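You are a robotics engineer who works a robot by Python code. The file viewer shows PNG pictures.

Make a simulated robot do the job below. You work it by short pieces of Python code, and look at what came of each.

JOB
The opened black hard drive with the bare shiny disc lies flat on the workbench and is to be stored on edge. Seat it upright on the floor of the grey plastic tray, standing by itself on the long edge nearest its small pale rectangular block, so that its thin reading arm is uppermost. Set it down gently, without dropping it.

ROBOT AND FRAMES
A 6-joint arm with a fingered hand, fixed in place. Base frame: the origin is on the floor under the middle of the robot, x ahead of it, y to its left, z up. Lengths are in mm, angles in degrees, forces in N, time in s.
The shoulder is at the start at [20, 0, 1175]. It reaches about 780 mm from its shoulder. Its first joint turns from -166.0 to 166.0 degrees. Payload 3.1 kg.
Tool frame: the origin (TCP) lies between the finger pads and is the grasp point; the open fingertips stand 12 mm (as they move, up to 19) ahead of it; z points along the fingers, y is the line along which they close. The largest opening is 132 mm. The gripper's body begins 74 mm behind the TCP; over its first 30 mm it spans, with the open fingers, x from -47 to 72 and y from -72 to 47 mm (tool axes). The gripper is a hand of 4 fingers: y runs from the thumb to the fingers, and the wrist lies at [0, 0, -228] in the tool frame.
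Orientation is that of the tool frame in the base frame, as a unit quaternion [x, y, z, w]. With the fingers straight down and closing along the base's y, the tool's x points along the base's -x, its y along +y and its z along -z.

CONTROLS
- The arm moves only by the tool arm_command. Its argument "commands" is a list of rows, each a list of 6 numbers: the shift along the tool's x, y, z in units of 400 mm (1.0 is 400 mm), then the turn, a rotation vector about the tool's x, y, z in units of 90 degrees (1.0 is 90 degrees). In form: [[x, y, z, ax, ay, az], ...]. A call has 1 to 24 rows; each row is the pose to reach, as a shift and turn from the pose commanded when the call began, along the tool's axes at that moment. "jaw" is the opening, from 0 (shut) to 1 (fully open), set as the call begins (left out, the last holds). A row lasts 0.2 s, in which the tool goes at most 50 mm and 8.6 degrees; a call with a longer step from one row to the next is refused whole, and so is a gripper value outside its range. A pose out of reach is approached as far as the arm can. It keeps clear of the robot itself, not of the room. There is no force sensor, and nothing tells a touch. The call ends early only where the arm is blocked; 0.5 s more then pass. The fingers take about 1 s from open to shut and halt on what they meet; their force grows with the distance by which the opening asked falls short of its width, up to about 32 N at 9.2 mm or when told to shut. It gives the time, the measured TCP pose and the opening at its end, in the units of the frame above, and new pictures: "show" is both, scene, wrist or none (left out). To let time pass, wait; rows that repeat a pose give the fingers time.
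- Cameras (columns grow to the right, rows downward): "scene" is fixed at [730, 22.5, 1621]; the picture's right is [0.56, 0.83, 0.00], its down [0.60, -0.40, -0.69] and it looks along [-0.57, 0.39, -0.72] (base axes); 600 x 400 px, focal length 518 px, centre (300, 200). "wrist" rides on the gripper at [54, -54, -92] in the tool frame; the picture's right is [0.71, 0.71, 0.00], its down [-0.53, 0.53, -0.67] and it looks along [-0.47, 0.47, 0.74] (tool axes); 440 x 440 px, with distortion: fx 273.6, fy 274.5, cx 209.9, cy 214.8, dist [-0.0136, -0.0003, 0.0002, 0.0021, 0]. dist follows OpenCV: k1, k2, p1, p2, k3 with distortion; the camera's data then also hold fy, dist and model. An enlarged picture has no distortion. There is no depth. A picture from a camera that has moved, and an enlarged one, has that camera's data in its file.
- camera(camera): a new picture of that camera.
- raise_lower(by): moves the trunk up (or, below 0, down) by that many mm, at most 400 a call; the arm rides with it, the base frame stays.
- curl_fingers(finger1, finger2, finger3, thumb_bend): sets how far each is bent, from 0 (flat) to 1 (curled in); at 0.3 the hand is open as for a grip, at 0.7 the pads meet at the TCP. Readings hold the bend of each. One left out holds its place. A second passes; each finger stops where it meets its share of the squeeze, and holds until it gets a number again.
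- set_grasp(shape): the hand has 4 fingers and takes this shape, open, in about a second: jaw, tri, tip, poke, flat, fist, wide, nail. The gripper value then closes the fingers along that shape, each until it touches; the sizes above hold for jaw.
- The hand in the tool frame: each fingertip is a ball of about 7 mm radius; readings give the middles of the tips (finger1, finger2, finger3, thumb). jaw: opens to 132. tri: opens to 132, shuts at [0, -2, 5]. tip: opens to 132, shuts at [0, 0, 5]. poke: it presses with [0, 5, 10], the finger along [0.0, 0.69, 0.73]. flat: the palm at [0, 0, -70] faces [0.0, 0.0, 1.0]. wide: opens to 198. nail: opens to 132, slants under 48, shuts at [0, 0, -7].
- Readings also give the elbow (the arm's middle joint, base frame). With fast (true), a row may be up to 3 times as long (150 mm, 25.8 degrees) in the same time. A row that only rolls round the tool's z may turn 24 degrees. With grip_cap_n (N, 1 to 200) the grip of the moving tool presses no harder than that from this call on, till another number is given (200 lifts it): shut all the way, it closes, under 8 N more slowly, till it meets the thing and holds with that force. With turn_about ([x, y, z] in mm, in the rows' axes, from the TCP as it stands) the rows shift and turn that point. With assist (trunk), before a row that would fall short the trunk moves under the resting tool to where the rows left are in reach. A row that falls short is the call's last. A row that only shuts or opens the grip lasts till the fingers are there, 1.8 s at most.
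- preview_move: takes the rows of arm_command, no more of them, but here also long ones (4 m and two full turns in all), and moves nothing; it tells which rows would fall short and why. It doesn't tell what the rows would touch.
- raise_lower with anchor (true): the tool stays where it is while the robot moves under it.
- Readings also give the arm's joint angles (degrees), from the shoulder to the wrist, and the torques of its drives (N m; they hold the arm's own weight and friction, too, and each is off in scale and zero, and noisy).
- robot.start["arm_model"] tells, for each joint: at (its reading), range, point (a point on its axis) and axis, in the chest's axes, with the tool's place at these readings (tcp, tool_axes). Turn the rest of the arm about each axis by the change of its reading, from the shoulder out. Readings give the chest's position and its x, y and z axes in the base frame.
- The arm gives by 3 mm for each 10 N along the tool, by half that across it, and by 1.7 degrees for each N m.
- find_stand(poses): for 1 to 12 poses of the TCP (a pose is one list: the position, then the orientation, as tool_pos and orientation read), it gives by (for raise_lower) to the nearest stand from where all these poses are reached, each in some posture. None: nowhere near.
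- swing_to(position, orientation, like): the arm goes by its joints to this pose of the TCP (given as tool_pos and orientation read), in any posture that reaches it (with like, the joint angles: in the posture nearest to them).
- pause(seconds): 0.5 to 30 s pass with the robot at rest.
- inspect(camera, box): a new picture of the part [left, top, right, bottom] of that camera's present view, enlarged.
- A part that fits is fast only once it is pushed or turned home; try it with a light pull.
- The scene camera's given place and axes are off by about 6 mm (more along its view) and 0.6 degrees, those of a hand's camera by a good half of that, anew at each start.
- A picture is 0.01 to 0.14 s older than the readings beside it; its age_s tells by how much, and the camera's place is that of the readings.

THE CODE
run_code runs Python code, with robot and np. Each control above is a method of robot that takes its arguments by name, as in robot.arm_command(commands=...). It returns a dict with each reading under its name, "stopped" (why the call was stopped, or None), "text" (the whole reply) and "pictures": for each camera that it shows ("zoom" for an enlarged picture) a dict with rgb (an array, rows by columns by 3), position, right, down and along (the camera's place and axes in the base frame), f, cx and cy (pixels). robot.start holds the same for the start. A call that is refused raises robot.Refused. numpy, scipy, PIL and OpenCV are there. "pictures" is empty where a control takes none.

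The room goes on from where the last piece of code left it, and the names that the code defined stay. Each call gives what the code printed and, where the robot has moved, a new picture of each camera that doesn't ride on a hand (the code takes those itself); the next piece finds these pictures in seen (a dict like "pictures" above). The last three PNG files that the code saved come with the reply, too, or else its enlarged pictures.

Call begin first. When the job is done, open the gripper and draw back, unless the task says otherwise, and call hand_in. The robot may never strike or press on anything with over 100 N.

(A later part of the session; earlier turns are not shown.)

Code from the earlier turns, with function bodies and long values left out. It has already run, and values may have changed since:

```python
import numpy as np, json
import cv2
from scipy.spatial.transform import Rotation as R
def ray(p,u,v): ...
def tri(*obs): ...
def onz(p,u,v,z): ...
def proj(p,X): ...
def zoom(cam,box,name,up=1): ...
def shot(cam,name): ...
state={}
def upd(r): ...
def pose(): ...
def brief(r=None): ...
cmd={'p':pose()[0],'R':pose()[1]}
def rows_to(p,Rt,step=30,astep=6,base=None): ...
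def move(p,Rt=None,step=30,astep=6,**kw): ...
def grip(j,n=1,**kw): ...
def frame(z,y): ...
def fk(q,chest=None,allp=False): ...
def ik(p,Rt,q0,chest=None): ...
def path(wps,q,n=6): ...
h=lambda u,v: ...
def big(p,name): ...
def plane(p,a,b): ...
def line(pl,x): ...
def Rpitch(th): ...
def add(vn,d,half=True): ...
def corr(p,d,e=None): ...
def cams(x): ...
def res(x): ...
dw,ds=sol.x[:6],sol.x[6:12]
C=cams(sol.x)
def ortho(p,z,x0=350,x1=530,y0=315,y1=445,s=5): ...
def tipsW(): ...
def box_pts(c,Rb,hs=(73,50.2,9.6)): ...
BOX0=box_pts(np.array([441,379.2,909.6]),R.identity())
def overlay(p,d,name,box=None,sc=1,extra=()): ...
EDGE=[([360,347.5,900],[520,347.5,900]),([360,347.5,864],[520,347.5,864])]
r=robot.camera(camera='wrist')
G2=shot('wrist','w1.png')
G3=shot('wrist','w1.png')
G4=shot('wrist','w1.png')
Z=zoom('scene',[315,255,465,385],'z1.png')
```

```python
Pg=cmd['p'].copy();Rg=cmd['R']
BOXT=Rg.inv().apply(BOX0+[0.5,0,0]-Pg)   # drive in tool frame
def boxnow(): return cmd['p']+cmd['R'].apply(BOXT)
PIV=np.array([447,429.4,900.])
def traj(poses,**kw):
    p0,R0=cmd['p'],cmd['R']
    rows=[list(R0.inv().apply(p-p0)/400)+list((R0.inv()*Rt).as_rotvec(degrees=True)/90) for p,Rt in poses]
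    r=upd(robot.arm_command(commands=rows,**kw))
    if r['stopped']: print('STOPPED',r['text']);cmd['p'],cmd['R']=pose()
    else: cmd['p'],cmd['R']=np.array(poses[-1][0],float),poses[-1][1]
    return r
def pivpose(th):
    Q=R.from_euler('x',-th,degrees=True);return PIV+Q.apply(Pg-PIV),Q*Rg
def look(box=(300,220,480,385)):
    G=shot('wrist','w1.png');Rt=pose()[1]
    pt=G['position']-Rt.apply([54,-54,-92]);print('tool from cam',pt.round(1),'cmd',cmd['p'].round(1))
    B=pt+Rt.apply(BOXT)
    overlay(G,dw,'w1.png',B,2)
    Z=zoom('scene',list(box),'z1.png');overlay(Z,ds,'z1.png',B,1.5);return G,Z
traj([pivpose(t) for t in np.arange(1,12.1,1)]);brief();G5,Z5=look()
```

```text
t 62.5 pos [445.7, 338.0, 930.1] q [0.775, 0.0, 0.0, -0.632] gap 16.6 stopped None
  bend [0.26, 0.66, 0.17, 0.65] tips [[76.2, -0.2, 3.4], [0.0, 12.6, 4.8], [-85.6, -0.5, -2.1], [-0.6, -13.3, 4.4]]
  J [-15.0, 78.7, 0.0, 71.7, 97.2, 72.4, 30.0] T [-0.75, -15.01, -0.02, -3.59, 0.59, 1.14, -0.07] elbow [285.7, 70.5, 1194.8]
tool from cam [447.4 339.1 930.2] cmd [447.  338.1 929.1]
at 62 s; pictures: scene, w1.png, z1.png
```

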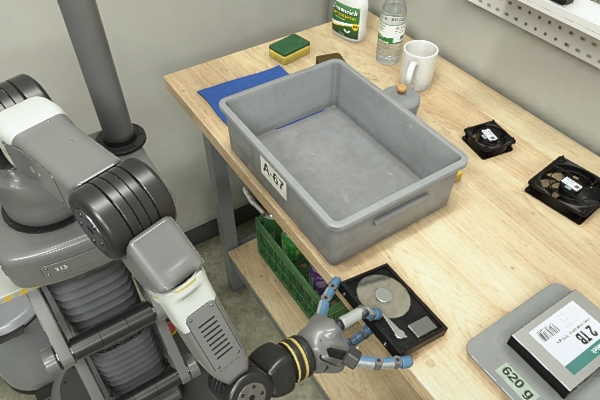

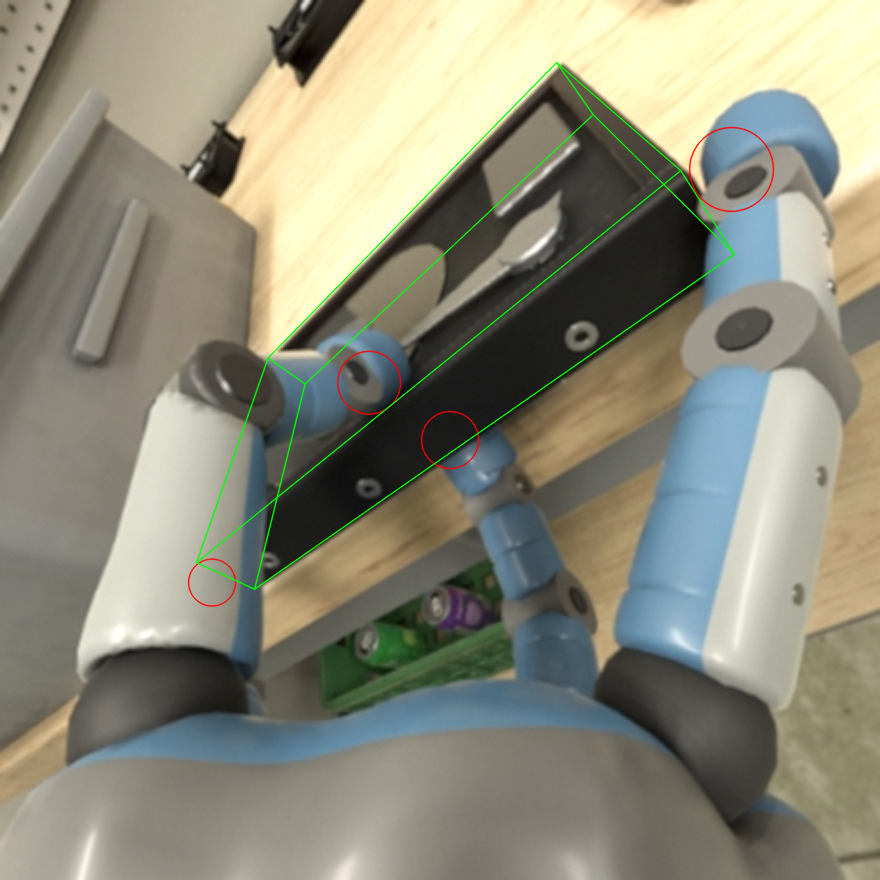

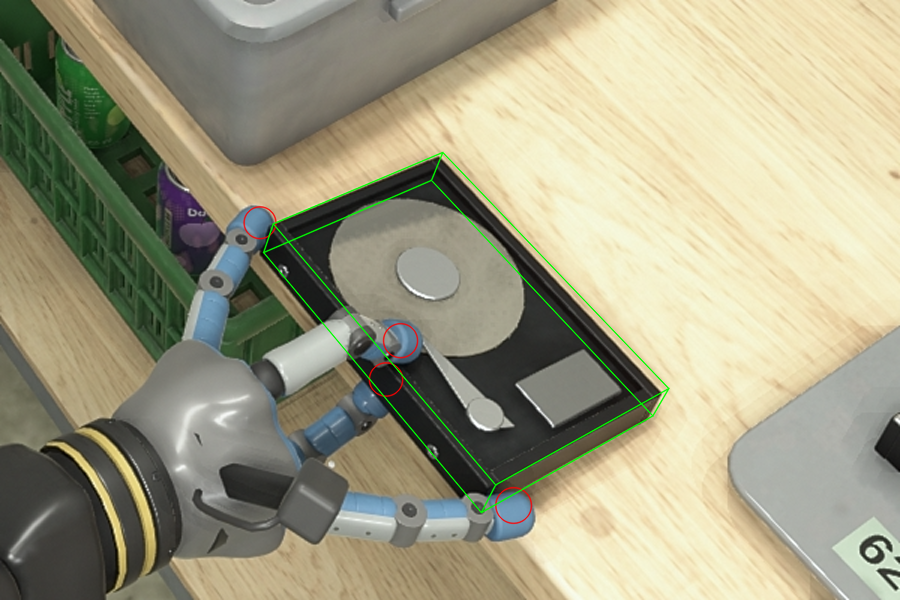

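```python
q=state['joint angles']
for t in range(15,80,5):
    q,e=ik(*pivpose(t),q);print(t,q,e)
traj([pivpose(t) for t in np.arange(14,60.1,2)]);brief();G6,Z6=look((300,180,500,385))
```

```text
15 [-15.7  76.4   0.   72.8  95.6  69.1  31.9] 0.0
20 [-16.9  71.8   0.   75.8  92.9  64.2  34.8] 0.0
25 [-18.3  67.8   0.   77.6  89.5  59.3  38.9] 0.0
30 [-19.9  64.4   0.   78.3  85.1  54.8  44.3] 0.0
35 [-21.8  61.6   0.   78.   79.4  50.6  51.2] 0.0
40 [-23.8  59.5   0.   76.6  72.3  47.3  59.7] 0.0
45 [-26.   58.2   0.   74.1  63.6  45.2  69.8] 0.0
50 [-28.3  57.7   0.   70.5  53.7  44.6  80.9] 0.0
55 [-30.6  58.2   0.   65.5  43.4  45.8  92.4] 0.0
60 [-33.   59.8   0.   59.   33.6  49.1 103.3] 0.0
65 [-35.3  62.8   0.   50.1  25.   54.7 113. ] 0.0
70 [-37.6  68.4   0.   36.9  17.6  63.4 121.2] 0.0
75 [-39.8  79.1   0.   14.1  11.7  76.9 128.2] 5.26
t 67.6 pos [446.6, 389.3, 989.0] q [0.966, 0.001, 0.001, -0.258] gap 16.6 stopped None
  bend [0.26, 0.66, 0.17, 0.65] tips [[76.2, -0.2, 3.4], [0.0, 12.6, 4.8], [-85.6, -0.5, -2.1], [-0.6, -13.3, 4.4]]
  J [-32.7, 58.4, 0.0, 61.0, 34.1, 48.5, 102.2] T [-0.4, -15.67, -0.41, -4.87, 0.53, -0.26, -0.1] elbow [232.4, 136.5, 1288.3]
tool from cam [446.3 388.2 988.8] cmd [447.  389.9 987.4]
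at 68 s; pictures: scene, w1.png, z1.png
```

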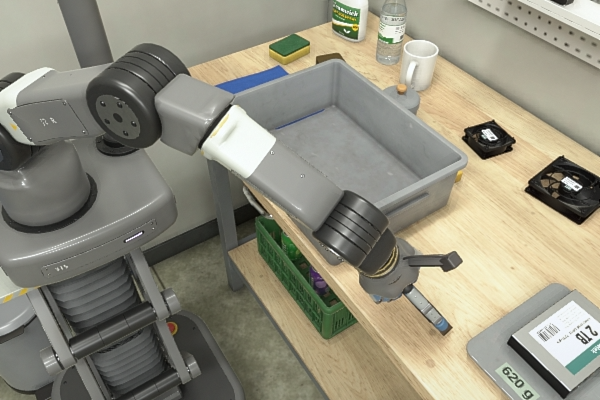

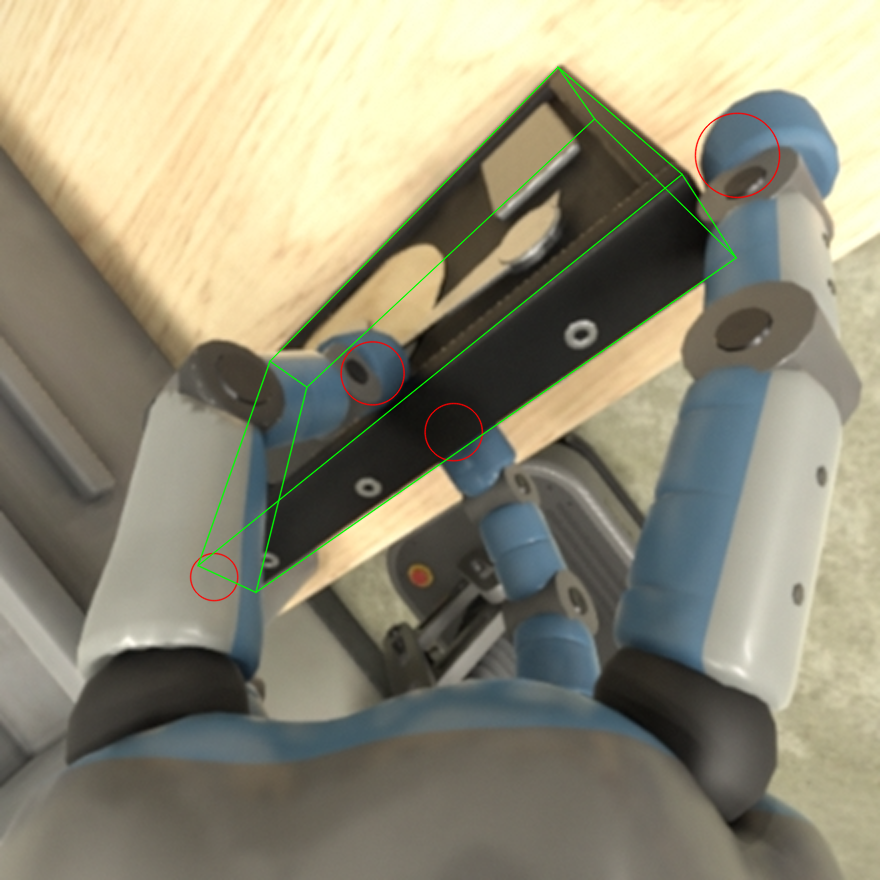

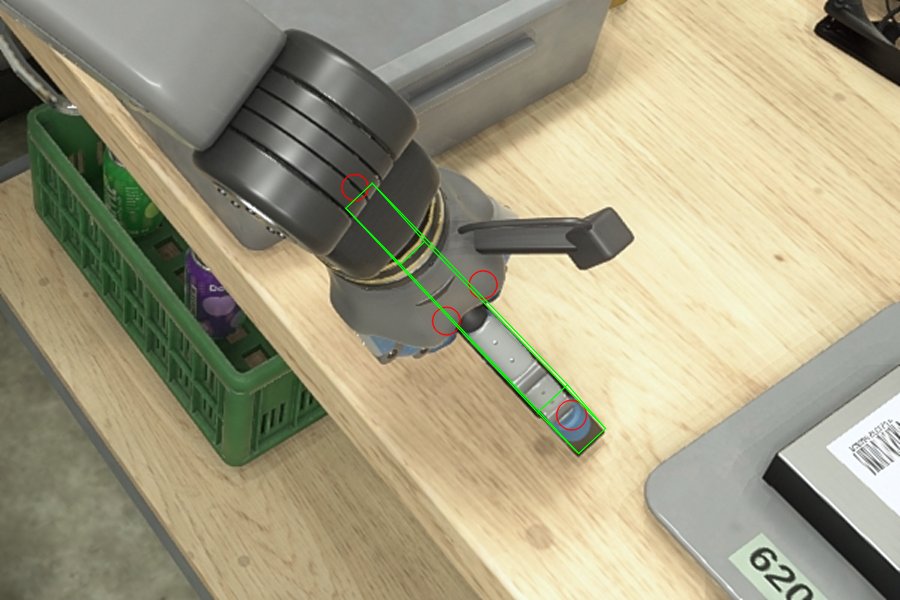

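```python
print('tray rim',[onz(C['S4'],u,v,1020) for u,v in [(292,327),(528,208),(298,25),(85,103)]])
print('rim tri',tri((C['T1'],*h(550,581)),(C['T2'],*h(382,642))))
move(cmd['p']+[0,-2,20],step=3);brief()
G7=shot('wrist','w2.png');big(G7,'w2.png')
move([440,300,1050],Rpitch(90),step=6,astep=2);brief()
G8,Z8=look((230,180,450,385))
```

```text
tray rim [array([ 328.8,  349.2, 1020. ]), array([ 330.7,  629.8, 1020. ]), array([ -60. ,  639.1, 1020. ]), array([ -58. ,  348.4, 1020. ])]
rim tri (array([ 325.2,  638.6, 1018.4]), [0.3, 0.3])
t 69.3 pos [446.8, 387.0, 1007.3] q [0.966, 0.0, -0.001, -0.258] gap 16.6 stopped None
  bend [0.26, 0.66, 0.18, 0.65] tips [[76.2, -0.2, 3.4], [0.0, 12.6, 4.8], [-85.3, -0.6, -1.1], [-0.6, -13.3, 4.4]]
  J [-32.5, 56.6, 0.0, 60.1, 33.1, 51.0, 104.1] T [-0.34, -15.7, -0.29, -5.45, 0.61, -0.25, -0.06] elbow [228.2, 131.3, 1296.0]
t 73.1 pos [440.7, 299.2, 1052.0] q [1.0, -0.002, -0.001, -0.001] gap 16.0 stopped None
  bend [0.26, 0.67, 0.18, 0.65] tips [[76.2, -0.2, 3.4], [0.0, 12.6, 4.8], [-85.3, -0.6, -1.1], [-0.6, -13.3, 4.4]]
  J [-35.3, 54.1, 0.0, 48.8, 0.2, 77.0, 125.4] T [-0.49, -15.63, -0.26, -5.13, 0.01, -0.13, -0.05] elbow [217.3, 139.0, 1307.6]
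tool from cam [ 441.6  299.1 1053.5] cmd [ 440.  300. 1050.]
at 73 s; pictures: scene, w2.png, w1.png, z1.png
```

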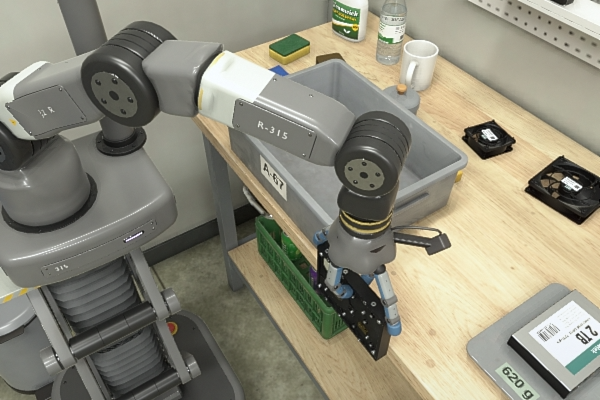

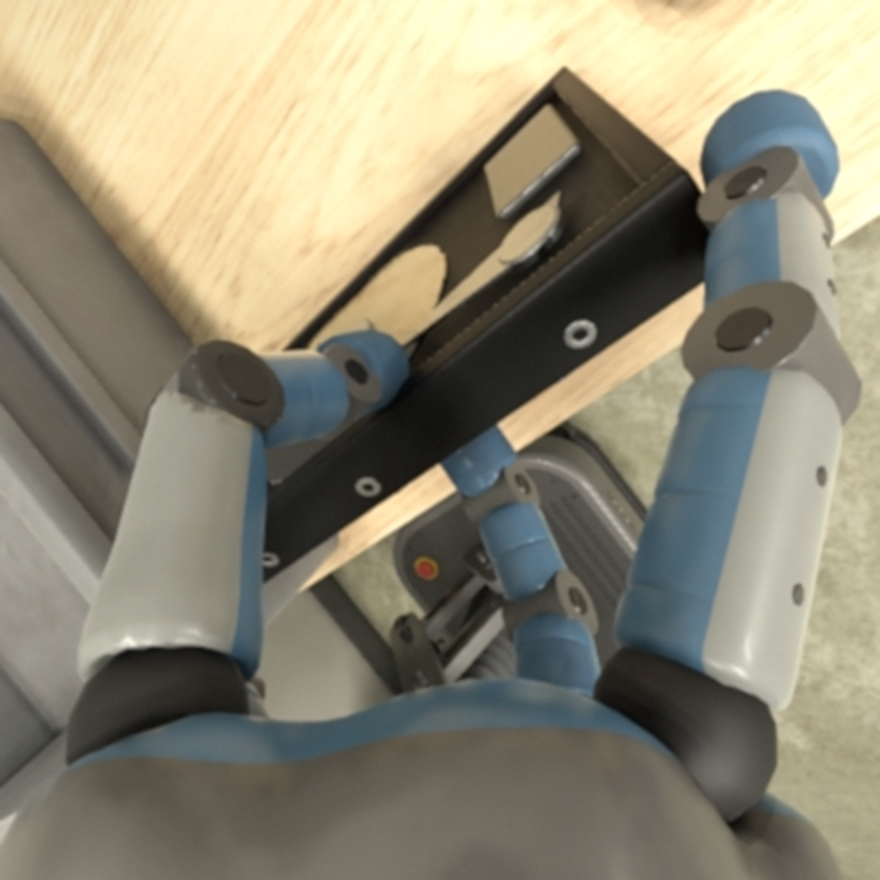

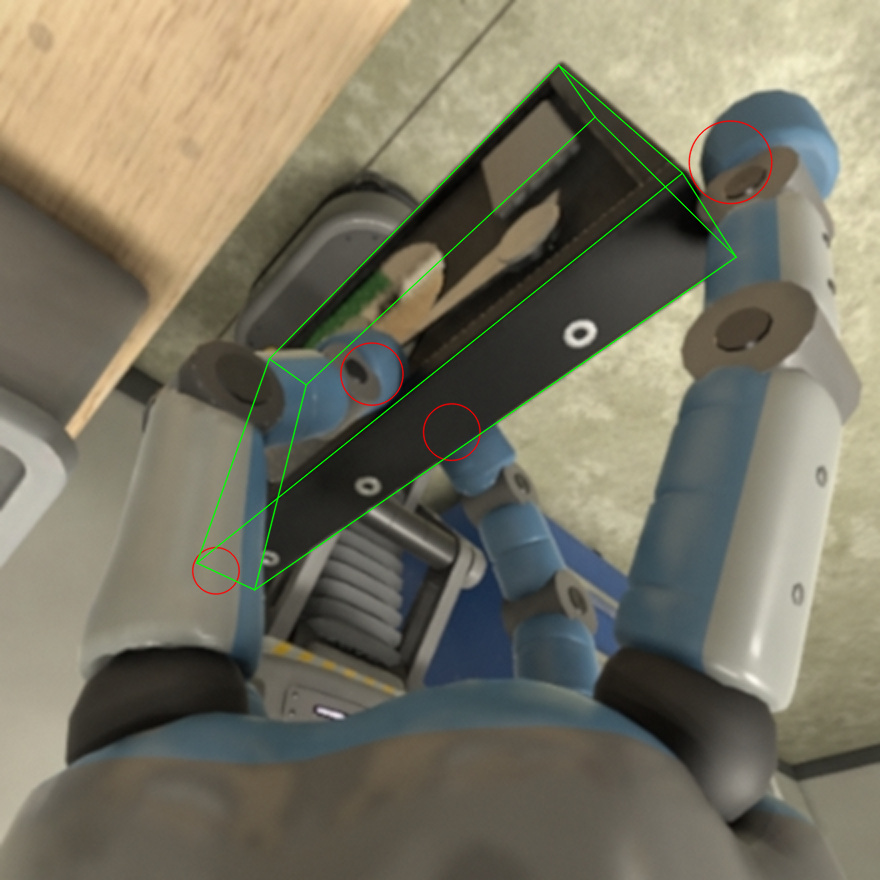

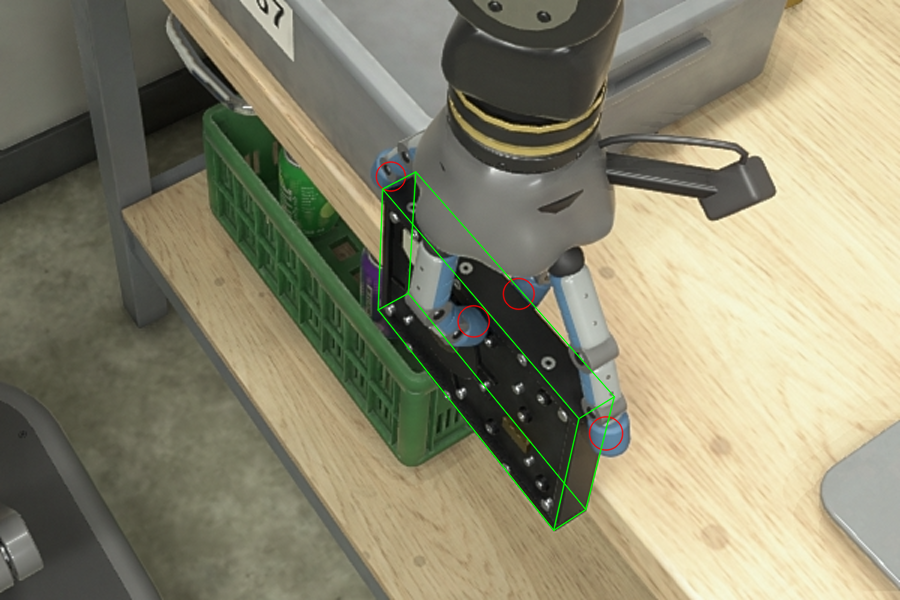

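```python
Rv=Rpitch(90)
path([(cmd['p'],Rv),([410,290,1145],Rv),([300,390,1145],Rv),([175,470,1145],Rv),([175,480,1020],Rv)],state['joint angles'])
r=move([410,290,1145],Rv,step=12);brief()
if not r['stopped'] and state['tool_pos'][2]>1138:
    r=move([300,390,1145],Rv,step=14);brief()
    if not r['stopped'] and state['tool_pos'][2]>1138:
        r=move([175,470,1145],Rv,step=14);brief()
G9,Z9=look((200,0,470,270))
```

```text
[410, 290, 1145] [-36.5  43.5   0.   49.2  -0.   87.4 126.5] 0.0 wrist [ 410.  290. 1373.] elbow [ 192.  128. 1352.]
[300, 390, 1145] [-54.3  41.4   0.   52.9  -0.   85.8 144.3] 0.0 wrist [ 300.  390. 1373.] elbow [ 141.  169. 1359.]
[175, 470, 1145] [-71.7  46.8   0.   43.2   0.   90.1 161.7] 0.0 wrist [ 175.  470. 1373.] elbow [  90.  213. 1339.]
[175, 480, 1020] [-72.1  52.8   0.   58.6   0.   68.7 162.1] 0.0 wrist [ 175.  480. 1248.] elbow [  94.  229. 1315.]
t 75.3 pos [408.0, 287.4, 1147.0] q [1.0, -0.002, -0.001, -0.002] gap 15.7 stopped None
  bend [0.26, 0.67, 0.18, 0.65] tips [[76.2, -0.2, 3.4], [0.0, 12.6, 4.8], [-85.3, -0.6, -1.1], [-0.6, -13.3, 4.4]]
  J [-36.4, 42.2, 0.0, 50.7, 0.2, 87.0, 126.5] T [-0.28, -14.25, -0.25, -5.09, 0.02, -0.11, -0.1] elbow [190.0, 125.6, 1358.8]
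t 77.8 pos [299.8, 387.8, 1144.5] q [1.0, -0.002, -0.001, -0.001] gap 15.7 stopped None
  bend [0.26, 0.67, 0.18, 0.65] tips [[76.2, -0.2, 3.4], [0.0, 12.6, 4.8], [-85.3, -0.6, -1.1], [-0.6, -13.3, 4.4]]
  J [-54.1, 40.2, 0.0, 54.5, 0.2, 85.1, 144.3] T [0.41, -13.55, -0.36, -5.17, 0.08, -0.15, -0.15] elbow [137.9, 164.7, 1362.0]
t 80.6 pos [173.7, 468.2, 1145.9] q [1.0, -0.002, -0.001, -0.002] gap 15.7 stopped None
  bend [0.26, 0.67, 0.18, 0.65] tips [[76.2, -0.2, 3.4], [0.0, 12.6, 4.8], [-85.3, -0.6, -1.1], [-0.6, -13.3, 4.4]]
  J [-71.6, 45.3, 0.0, 45.2, 0.1, 89.2, 161.8] T [0.08, -14.58, -0.16, -5.33, 0.07, -0.09, -0.1] elbow [88.9, 208.0, 1345.9]
tool from cam [ 176.8  467.8 1146. ] cmd [ 175.  470. 1145.]
at 81 s; pictures: scene, w1.png, z1.png
```

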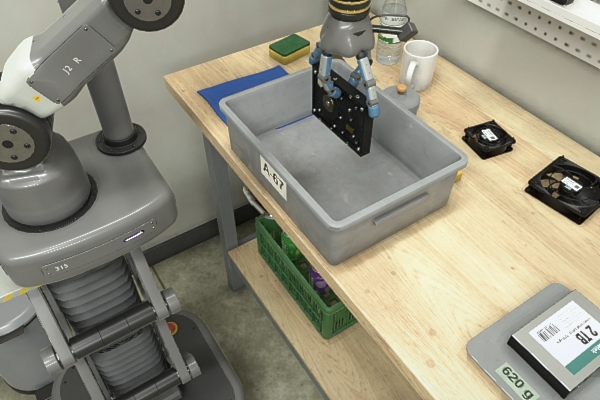

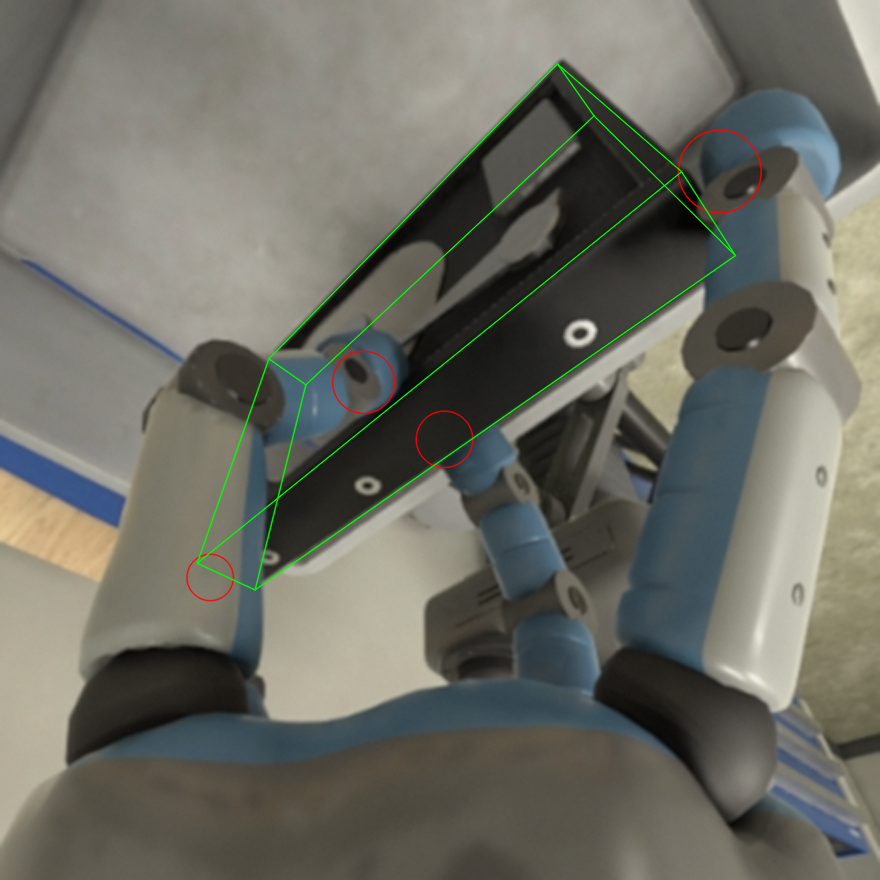

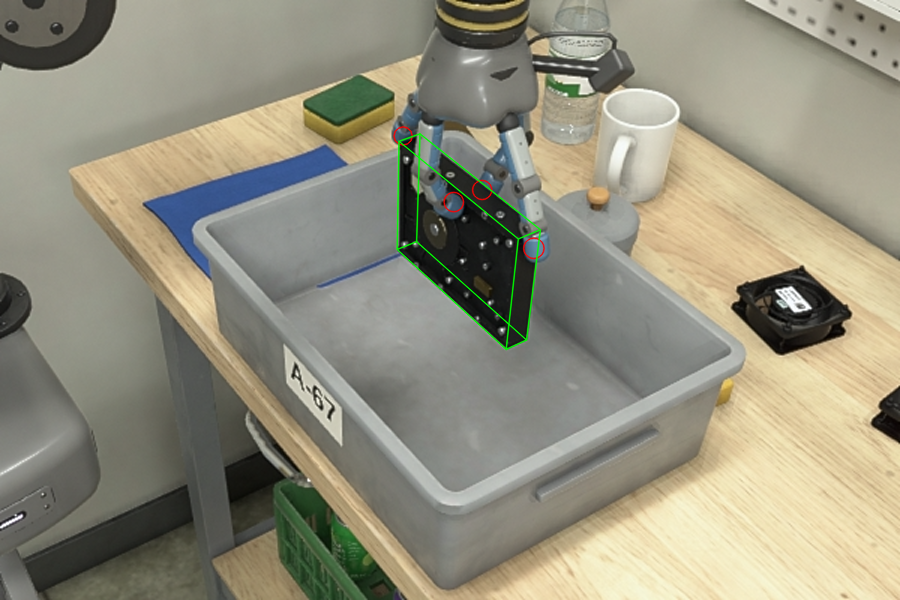

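```python
move([170,485,1080],Rv,step=12);Ga=shot('wrist','w2.png');big(Ga,'w2.png')
move([170,485,1020],Rv,step=8);brief()
G10,Z10=look((240,60,450,250));print(BOXT.round(1))
```

```text
t 84.2 pos [166.8, 484.7, 1020.0] q [1.0, -0.002, -0.001, -0.001] gap 15.7 stopped None
  bend [0.26, 0.67, 0.18, 0.65] tips [[76.2, -0.2, 3.4], [0.0, 12.6, 4.8], [-85.3, -0.6, -1.1], [-0.6, -13.3, 4.4]]
  J [-72.9, 52.2, 0.0, 58.9, 0.2, 68.7, 163.0] T [-0.05, -15.29, -0.29, -5.36, 0.03, -0.04, -0.08] elbow [92.9, 226.5, 1317.4]
tool from cam [ 170.1  483.1 1021.1] cmd [ 170.  485. 1020.]
[[-78.5   9.5  -5. ]
 [-78.5  -9.7  -5. ]
 [-78.5   9.5  95.4]
 [-78.5  -9.7  95.4]
 [ 67.5   9.5  -5. ]
 [ 67.5  -9.7  -5. ]
 [ 67.5   9.5  95.4]
 [ 67.5  -9.7  95.4]]
at 84 s; pictures: scene, w2.png, w1.png, z1.png
```

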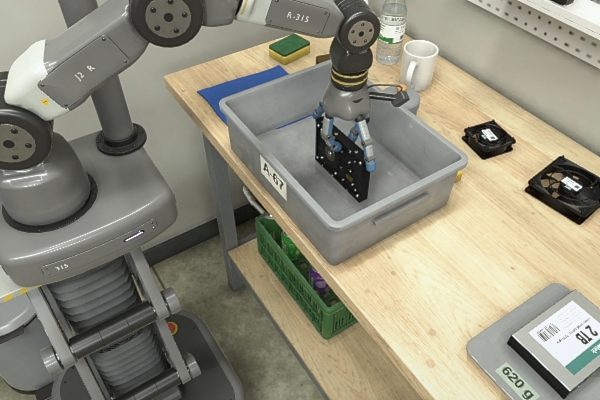

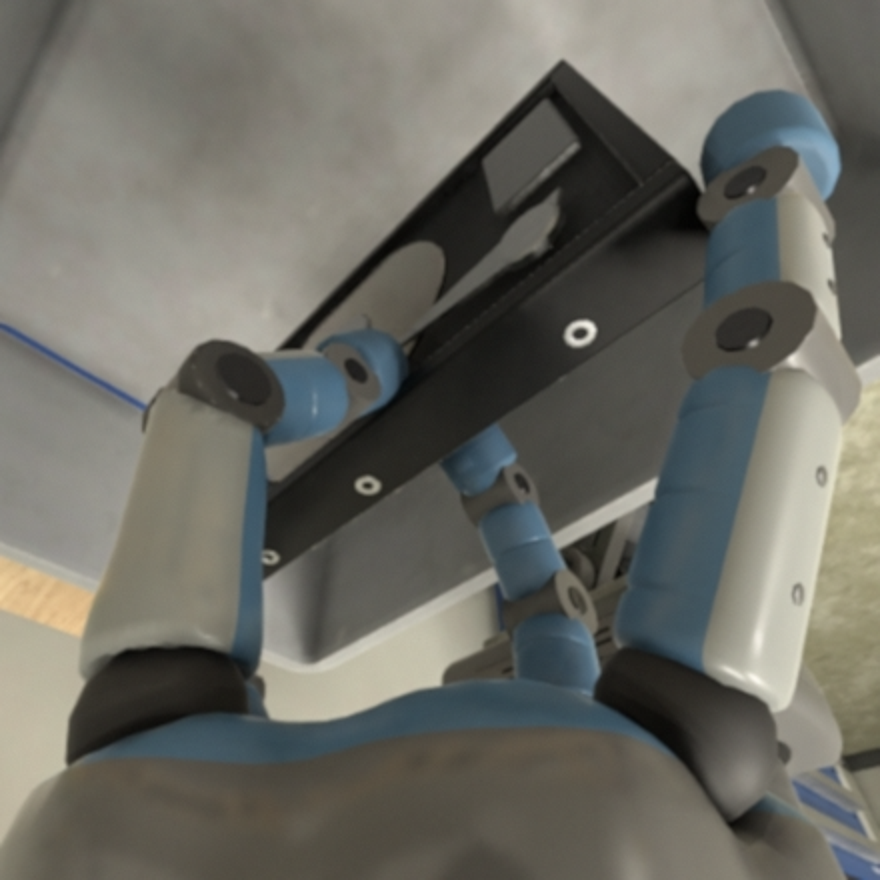

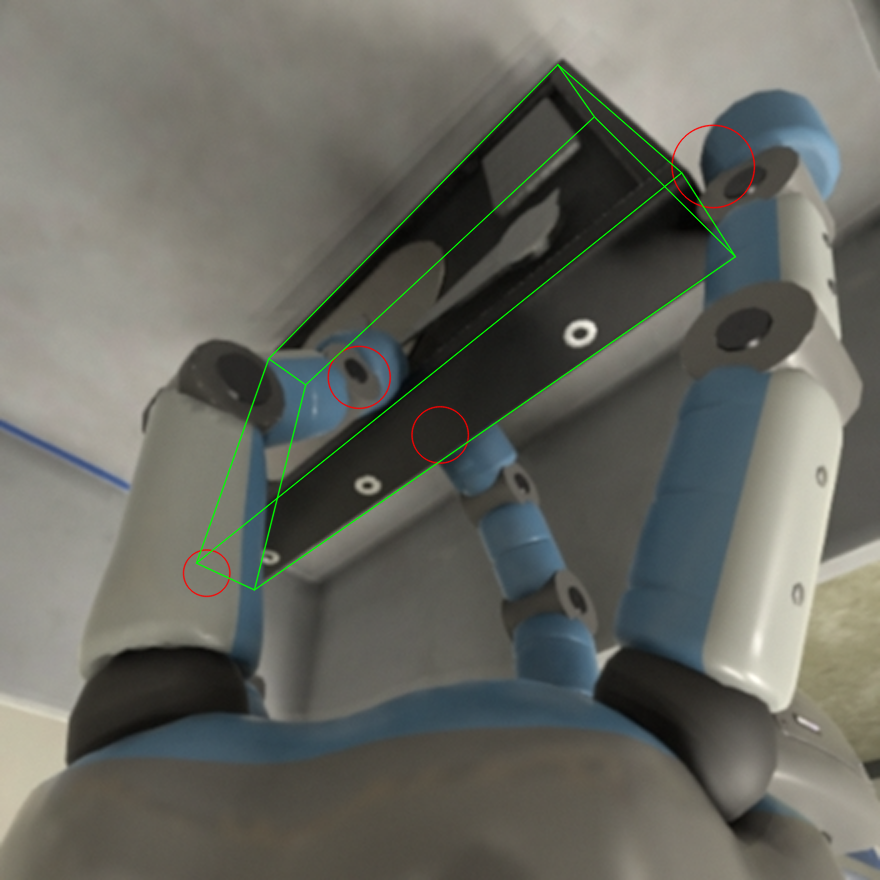

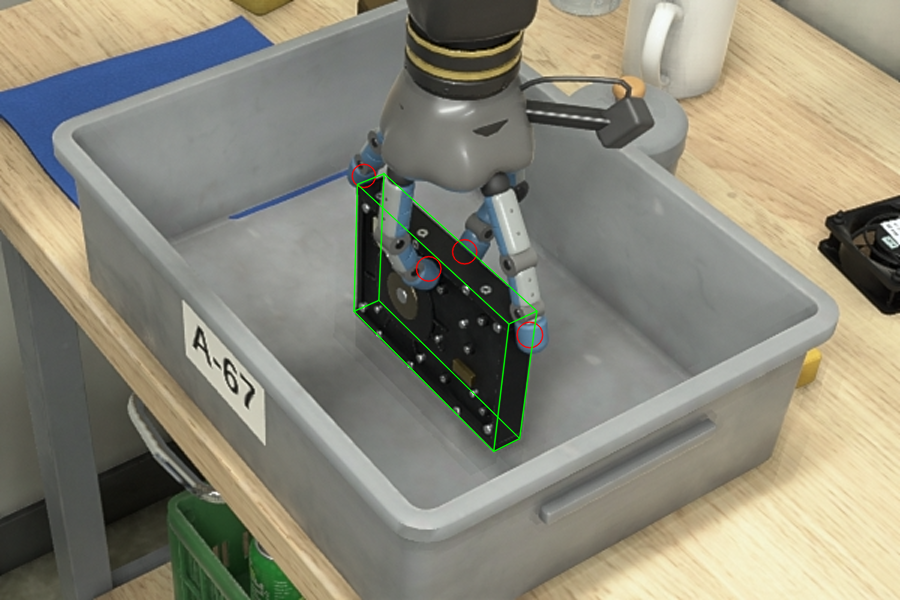

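```python
def gray(p): return cv2.cvtColor(p['rgb'],cv2.COLOR_RGB2GRAY).astype(np.float32)
def track(a,b,c,w=22,s=25):
    x,y=c;T=a[y-w:y+w,x-w:x+w];I=b[max(0,y-w-s):y+w+s,max(0,x-w-s):x+w+s]
    M=cv2.matchTemplate(I,T,cv2.TM_CCOEFF_NORMED);j,i=np.unravel_index(M.argmax(),M.shape)
    def sub(m,k): return 0 if k==0 or k==len(m)-1 else .5*(m[k-1]-m[k+1])/(m[k-1]-2*m[k]+m[k+1])
    return np.array([max(0,x-w-s)+i+sub(M[j],i)-(x-w),max(0,y-w-s)+j+sub(M[:,i],j)-(y-w)]).round(1)
SB=[295,120,400,205]
def snap(): return zoom('scene',SB,'z1.png'),shot('wrist','w1.png')
move([170,485,1010],Rv,step=3);brief()
Za,Wa=snap()
print(proj(corr(Za,ds),boxnow()).T.round(0))
log=[]
def stepdown(z):
    move([170,485,z],Rv,step=1)
    Ts=[state['joint torques']]+[upd(robot.pause(seconds=.5))['joint torques'] for _ in range(2)]
    Zb,Wb=snap();Tm=np.mean(Ts,0)
    a,b=gray(Za),gray(Zb);wa,wb=gray(Wa),gray(Wb)
    print(z,state['tool_pos'],'camz',round(Wb['position'][2]-92,1),'T2,4,6',Tm[[1,3,5]].round(2),'scene',[tuple(track(a,b,c,s=40)) for c in CS],'hand',[tuple(track(wa,wb,c,10,8)) for c in [(290,166),(184,242),(270,62)]])
    log.append((z,Zb,Wb));return Tm
```

```text
t 85.3 pos [168.5, 485.2, 1011.5] q [1.0, -0.002, -0.001, -0.001] gap 15.7 stopped None
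  bend [0.26, 0.67, 0.18, 0.65] tips [[76.2, -0.2, 3.4], [0.0, 12.6, 4.8], [-85.3, -0.6, -1.1], [-0.6, -13.3, 4.4]]
  J [-72.9, 53.4, 0.0, 58.8, 0.2, 67.6, 163.0] T [-0.14, -14.76, -0.38, -5.54, 0.05, -0.08, -0.06] elbow [88.4, 230.4, 1312.4]
[[152.  13.]
 [191.  -3.]
 [146. 199.]
 [183. 183.]
 [377. 219.]
 [418. 200.]
 [354. 407.]
 [392. 387.]]
at 85 s; pictures: scene, z1.png, w1.png
```

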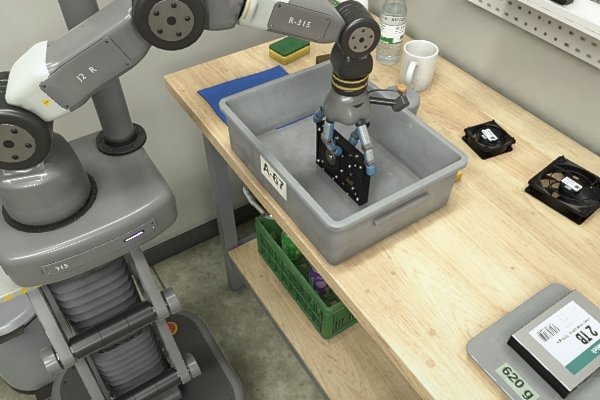

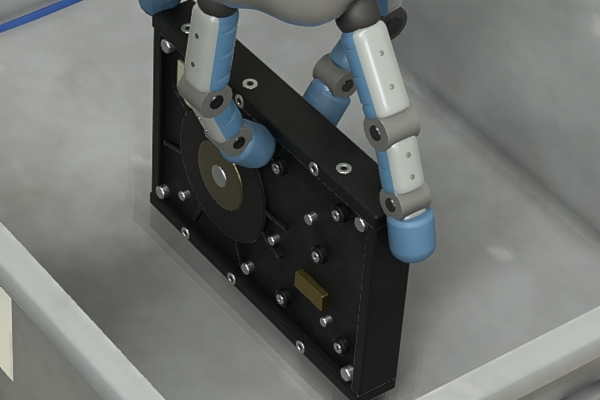

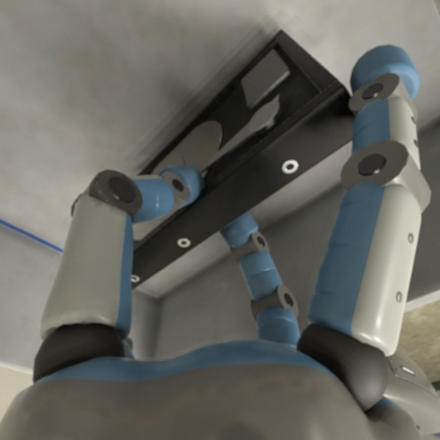

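```python
CS=[(172,192),(325,322),(385,132)]
np.set_printoptions(legacy='1.25')
for z in (1008,1006,1004,1002): stepdown(z)
```

```text
1008 [169.5, 483.9, 1010.3] camz 1010.7 T2,4,6 [-15.23  -5.51  -0.06] scene [(0.3, 2.5), (0.6, 2.8), (0.4, 3.1)] hand [(-0.1, -0.1), (-0.0, 0.0), (0.2, 0.2)]
1006 [170.3, 484.4, 1008.4] camz 1008.2 T2,4,6 [-15.16  -5.37  -0.04] scene [(0.9, 7.3), (1.0, 7.6), (0.8, 8.6)] hand [(-0.1, -0.1), (-0.0, 0.0), (0.2, 0.2)]
1004 [169.9, 484.9, 1006.5] camz 1006.9 T2,4,6 [-15.1   -5.35  -0.06] scene [(1.9, 12.0), (1.7, 12.4), (1.7, 14.0)] hand [(-0.1, -0.1), (-0.0, 0.0), (0.3, 0.2)]
1002 [169.9, 483.9, 1002.9] camz 1003.4 T2,4,6 [-15.39  -5.24  -0.06] scene [(-0.0, 16.8), (-0.8, 17.0), (-1.3, 19.9)] hand [(-0.1, -0.0), (-0.0, 0.0), (0.3, 0.2)]
at 92 s; pictures: scene, z1.png, w1.png
```

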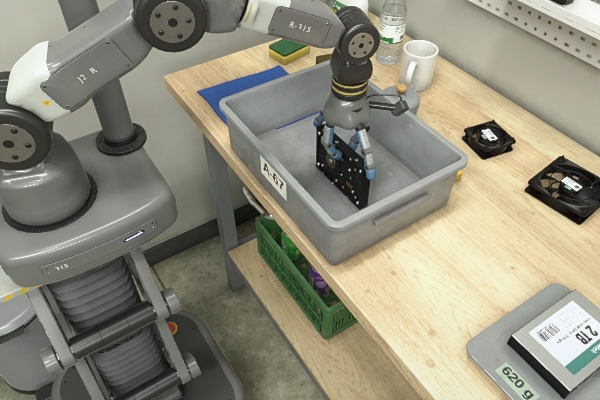

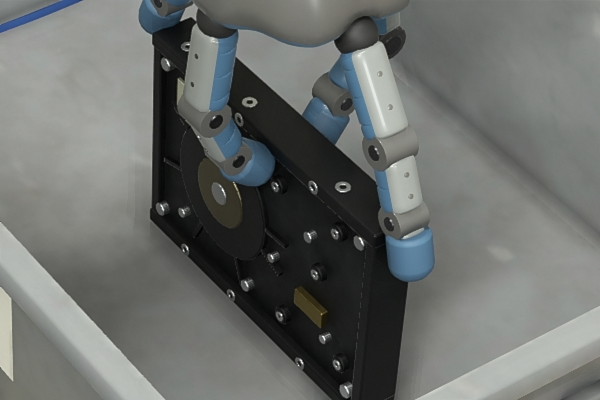

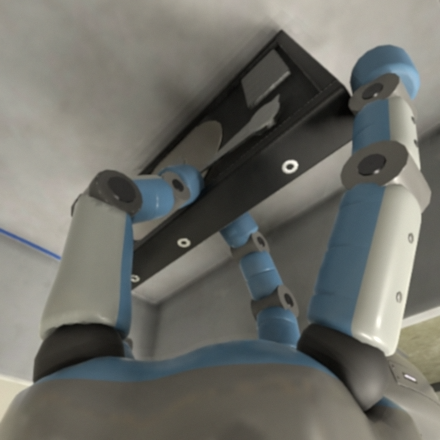

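```python
for z in (1000.5,999,997.5):
    Tm=stepdown(z)
    if Tm[3]>-4.5: break
```

```text
1000.5 [169.7, 484.2, 1001.8] camz 1002.1 T2,4,6 [-14.68  -4.81  -0.  ] scene [(-0.7, 17.2), (-1.6, 18.8), (-1.7, 22.7)] hand [(-0.0, -0.2), (-0.1, 0.2), (-0.1, 0.4)]
999 [169.5, 483.7, 1001.4] camz 1001.9 T2,4,6 [-13.82  -4.33   0.06] scene [(-2.0, 17.2), (-3.1, 20.0), (-2.8, 24.6)] hand [(0.0, -0.5), (-0.0, 0.3), (-0.6, 1.0)]
at 95 s; pictures: scene, z1.png, w1.png
```

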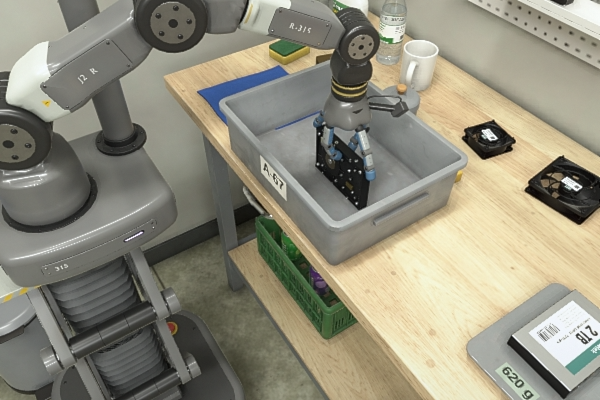

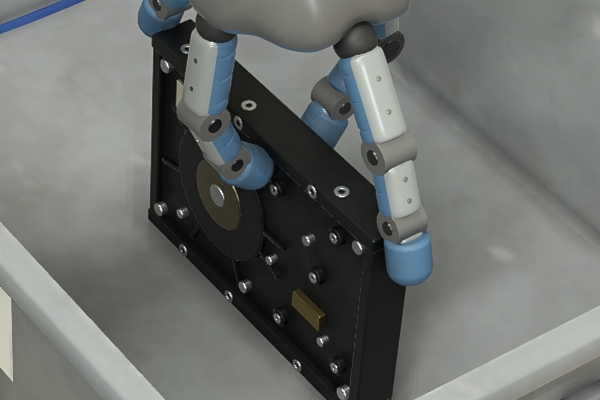

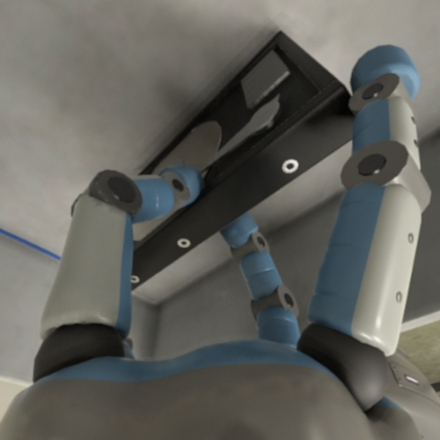

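```python
for z in (998,997):
    Tm=stepdown(z)
    if Tm[3]>-3.0: break
brief()
```

```text
998 [168.5, 483.9, 999.4] camz 1000.6 T2,4,6 [-1.335e+01 -4.030e+00  1.000e-02] scene [(-3.0, 16.1), (-4.0, 19.7), (-2.8, 24.9)] hand [(0.0, -0.8), (0.0, 0.5), (-0.5, 1.1)]
997 [168.5, 483.9, 999.4] camz 1000.6 T2,4,6 [-13.25  -4.34   0.04] scene [(-3.0, 16.1), (-4.0, 19.7), (-2.8, 24.9)] hand [(0.0, -0.8), (0.0, 0.4), (-0.8, 1.6)]
t 98.4 pos [168.5, 483.9, 999.4] q [1.0, -0.002, -0.004, -0.002] gap 16.1 stopped None
  bend [0.26, 0.67, 0.18, 0.65] tips [[76.2, -0.2, 3.4], [0.0, 12.6, 4.8], [-85.3, -0.6, -1.1], [-0.6, -13.3, 4.4]]
  J [-72.8, 54.4, 0.0, 59.4, 0.5, 66.1, 162.8] T [-0.73, -13.2, -0.38, -4.41, 0.07, 0.02, -0.13] elbow [89.4, 232.6, 1307.6]
at 98 s; pictures: scene, z1.png, w1.png
```

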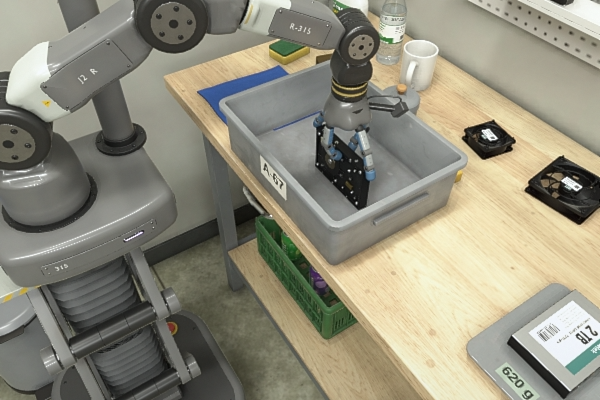

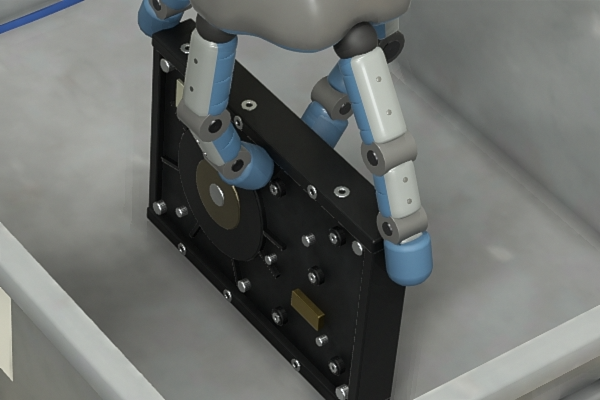

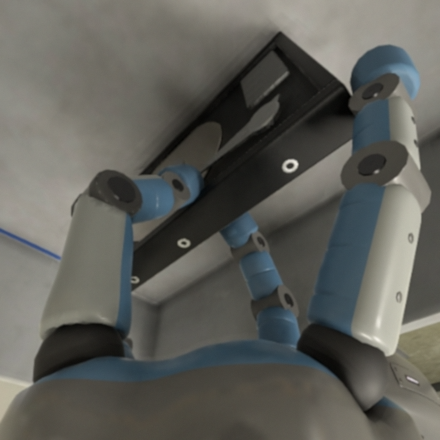

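```python
def chk(tag):
    Zb,Wb=snap();a,b=gray(Za),gray(Zb);wa,wb=gray(Wa),gray(Wb)
    print(tag,state['tool_pos'],state['finger_gap'],state['fingertips'],np.array(state['joint torques'])[[1,3,5]],'scene',[tuple(track(a,b,c,s=40)) for c in CS+[(325,215)]],'hand',[tuple(track(wa,wb,c,10,8)) for c in [(290,166),(184,242),(270,62)]])
for cap in (14,6,2):
    grip(0.0,n=4,grip_cap_n=cap);chk(cap)
grip(0.19,n=6);chk('open25')
```

```text
14 [168.4, 483.7, 999.8] 15.7 [[76.2, -0.2, 3.4], [0.0, 12.6, 4.8], [-85.3, -0.6, -1.1], [1.3, -15.0, 4.9]] [-12.86  -3.99  -0.07] scene [(-2.9, 15.9), (-3.6, 19.0), (-3.6, 23.8), (-1.8, 21.2)] hand [(-1.3, -2.9), (-0.8, -0.8), (-1.1, 0.4)]
6 [168.3, 485.4, 1001.0] 15.3 [[76.2, -0.2, 3.4], [0.0, 12.6, 4.8], [-85.3, -0.6, -1.1], [0.6, -15.7, 5.4]] [-12.39  -3.91  -0.06] scene [(-2.9, 15.8), (-3.3, 19.2), (-3.8, 23.1), (-1.2, 21.3)] hand [(-1.8, -3.9), (-1.1, -1.4), (-1.4, 0.1)]
2 [168.3, 485.4, 1000.8] 15.8 [[87.2, 0.2, -2.5], [0.6, 13.7, 5.6], [-88.4, -0.4, -3.2], [0.6, -15.7, 5.4]] [-12.64  -4.2   -0.1 ] scene [(-2.7, 15.6), (-3.4, 19.2), (0.5, 21.9), (-1.1, 21.7)] hand [(-1.6, -3.4), (-1.1, -1.0), (-1.7, 0.9)]
open25 [169.3, 485.9, 998.3] 23.2 [[92.9, -0.4, -7.0], [0.3, 19.6, 5.9], [-95.7, -0.5, -8.9], [0.1, -19.4, 5.5]] [-13.05  -4.1   -0.02] scene [(-2.9, 15.5), (-3.5, 19.0), (0.1, 25.0), (-1.9, 21.3)] hand [(1.2, 0.7), (0.1, 3.0), (-0.5, 2.0)]
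at 104 s; pictures: scene, z1.png, w1.png
```

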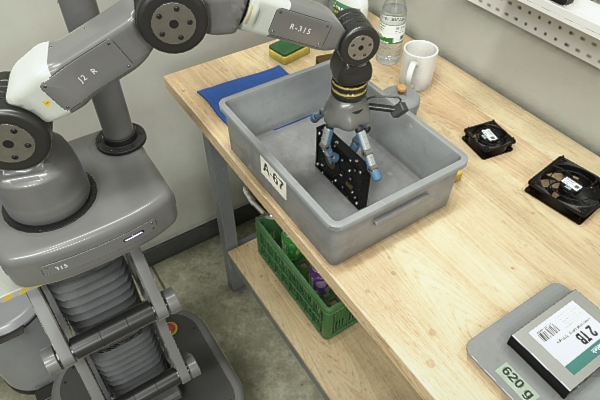

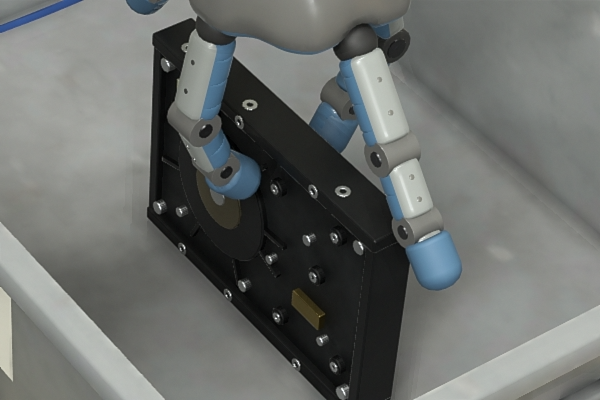

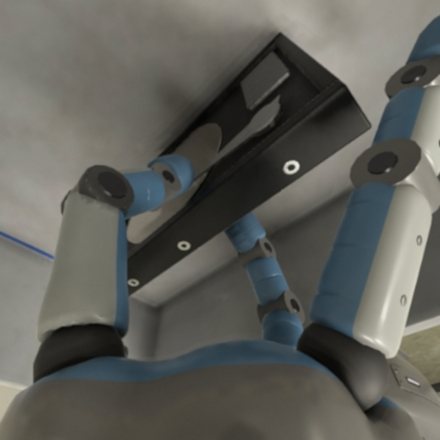

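```python
grip(0.32,n=4);grip(0.5,n=4);chk('open66')
move([170,485,1035],Rv,step=5);chk('up')
move([170,470,1130],Rv,step=15);brief()
grip(1.0,n=4,grip_cap_n=200);brief()
Zf=zoom('scene',[240,60,450,250],'z1.png')
F1=shot('wrist','w1.png');big(F1,'w1.png')
```

```text
open66 [169.4, 485.9, 998.3] 65.2 [[93.1, 0.1, -5.8], [-0.4, 39.2, 6.5], [-95.7, -0.5, -8.9], [0.7, -40.9, 5.3]] [-13.08  -4.15  -0.06] scene [(-3.1, 15.2), (-3.5, 19.0), (-0.1, 25.1), (-1.9, 21.3)] hand [(1.2, 0.7), (0.2, 3.0), (-0.5, 2.0)]
up [169.5, 484.4, 1035.4] 65.2 [[93.1, 0.1, -5.8], [-0.4, 39.2, 6.5], [-95.7, -0.5, -8.9], [0.7, -40.9, 5.3]] [-12.75  -4.65  -0.04] scene [(-2.9, 15.5), (-3.5, 19.0), (34.1, 22.3), (-1.9, 21.3)] hand [(0.5, -1.6), (-2.5, -4.6), (8.0, 6.5)]
t 111.5 pos [169.9, 469.1, 1129.0] q [1.0, -0.002, -0.001, -0.002] gap 65.2 stopped None
  bend [0.08, 0.5, 0.06, 0.5] tips [[93.1, 0.1, -5.8], [-0.4, 39.2, 6.5], [-95.7, -0.5, -8.9], [0.7, -40.9, 5.3]]
  J [-72.1, 44.6, 0.0, 49.9, 0.2, 85.3, 162.3] T [-0.09, -12.26, -0.58, -4.68, -0.01, 0.0, -0.11] elbow [87.7, 206.8, 1344.2]
t 113.3 pos [169.9, 469.2, 1129.1] q [1.0, -0.002, -0.001, -0.002] gap 131.6 stopped None
  bend [0.08, 0.3, 0.06, 0.3] tips [[93.1, 0.1, -5.8], [0.1, 73.0, 4.3], [-95.7, -0.5, -8.9], [0.0, -72.7, 4.9]]
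  J [-72.1, 44.6, 0.0, 49.9, 0.2, 85.2, 162.3] T [-0.1, -12.42, -0.17, -4.43, -0.01, -0.06, -0.1] elbow [87.7, 206.8, 1344.2]
at 113 s; pictures: scene, z1.png, w1.png
```

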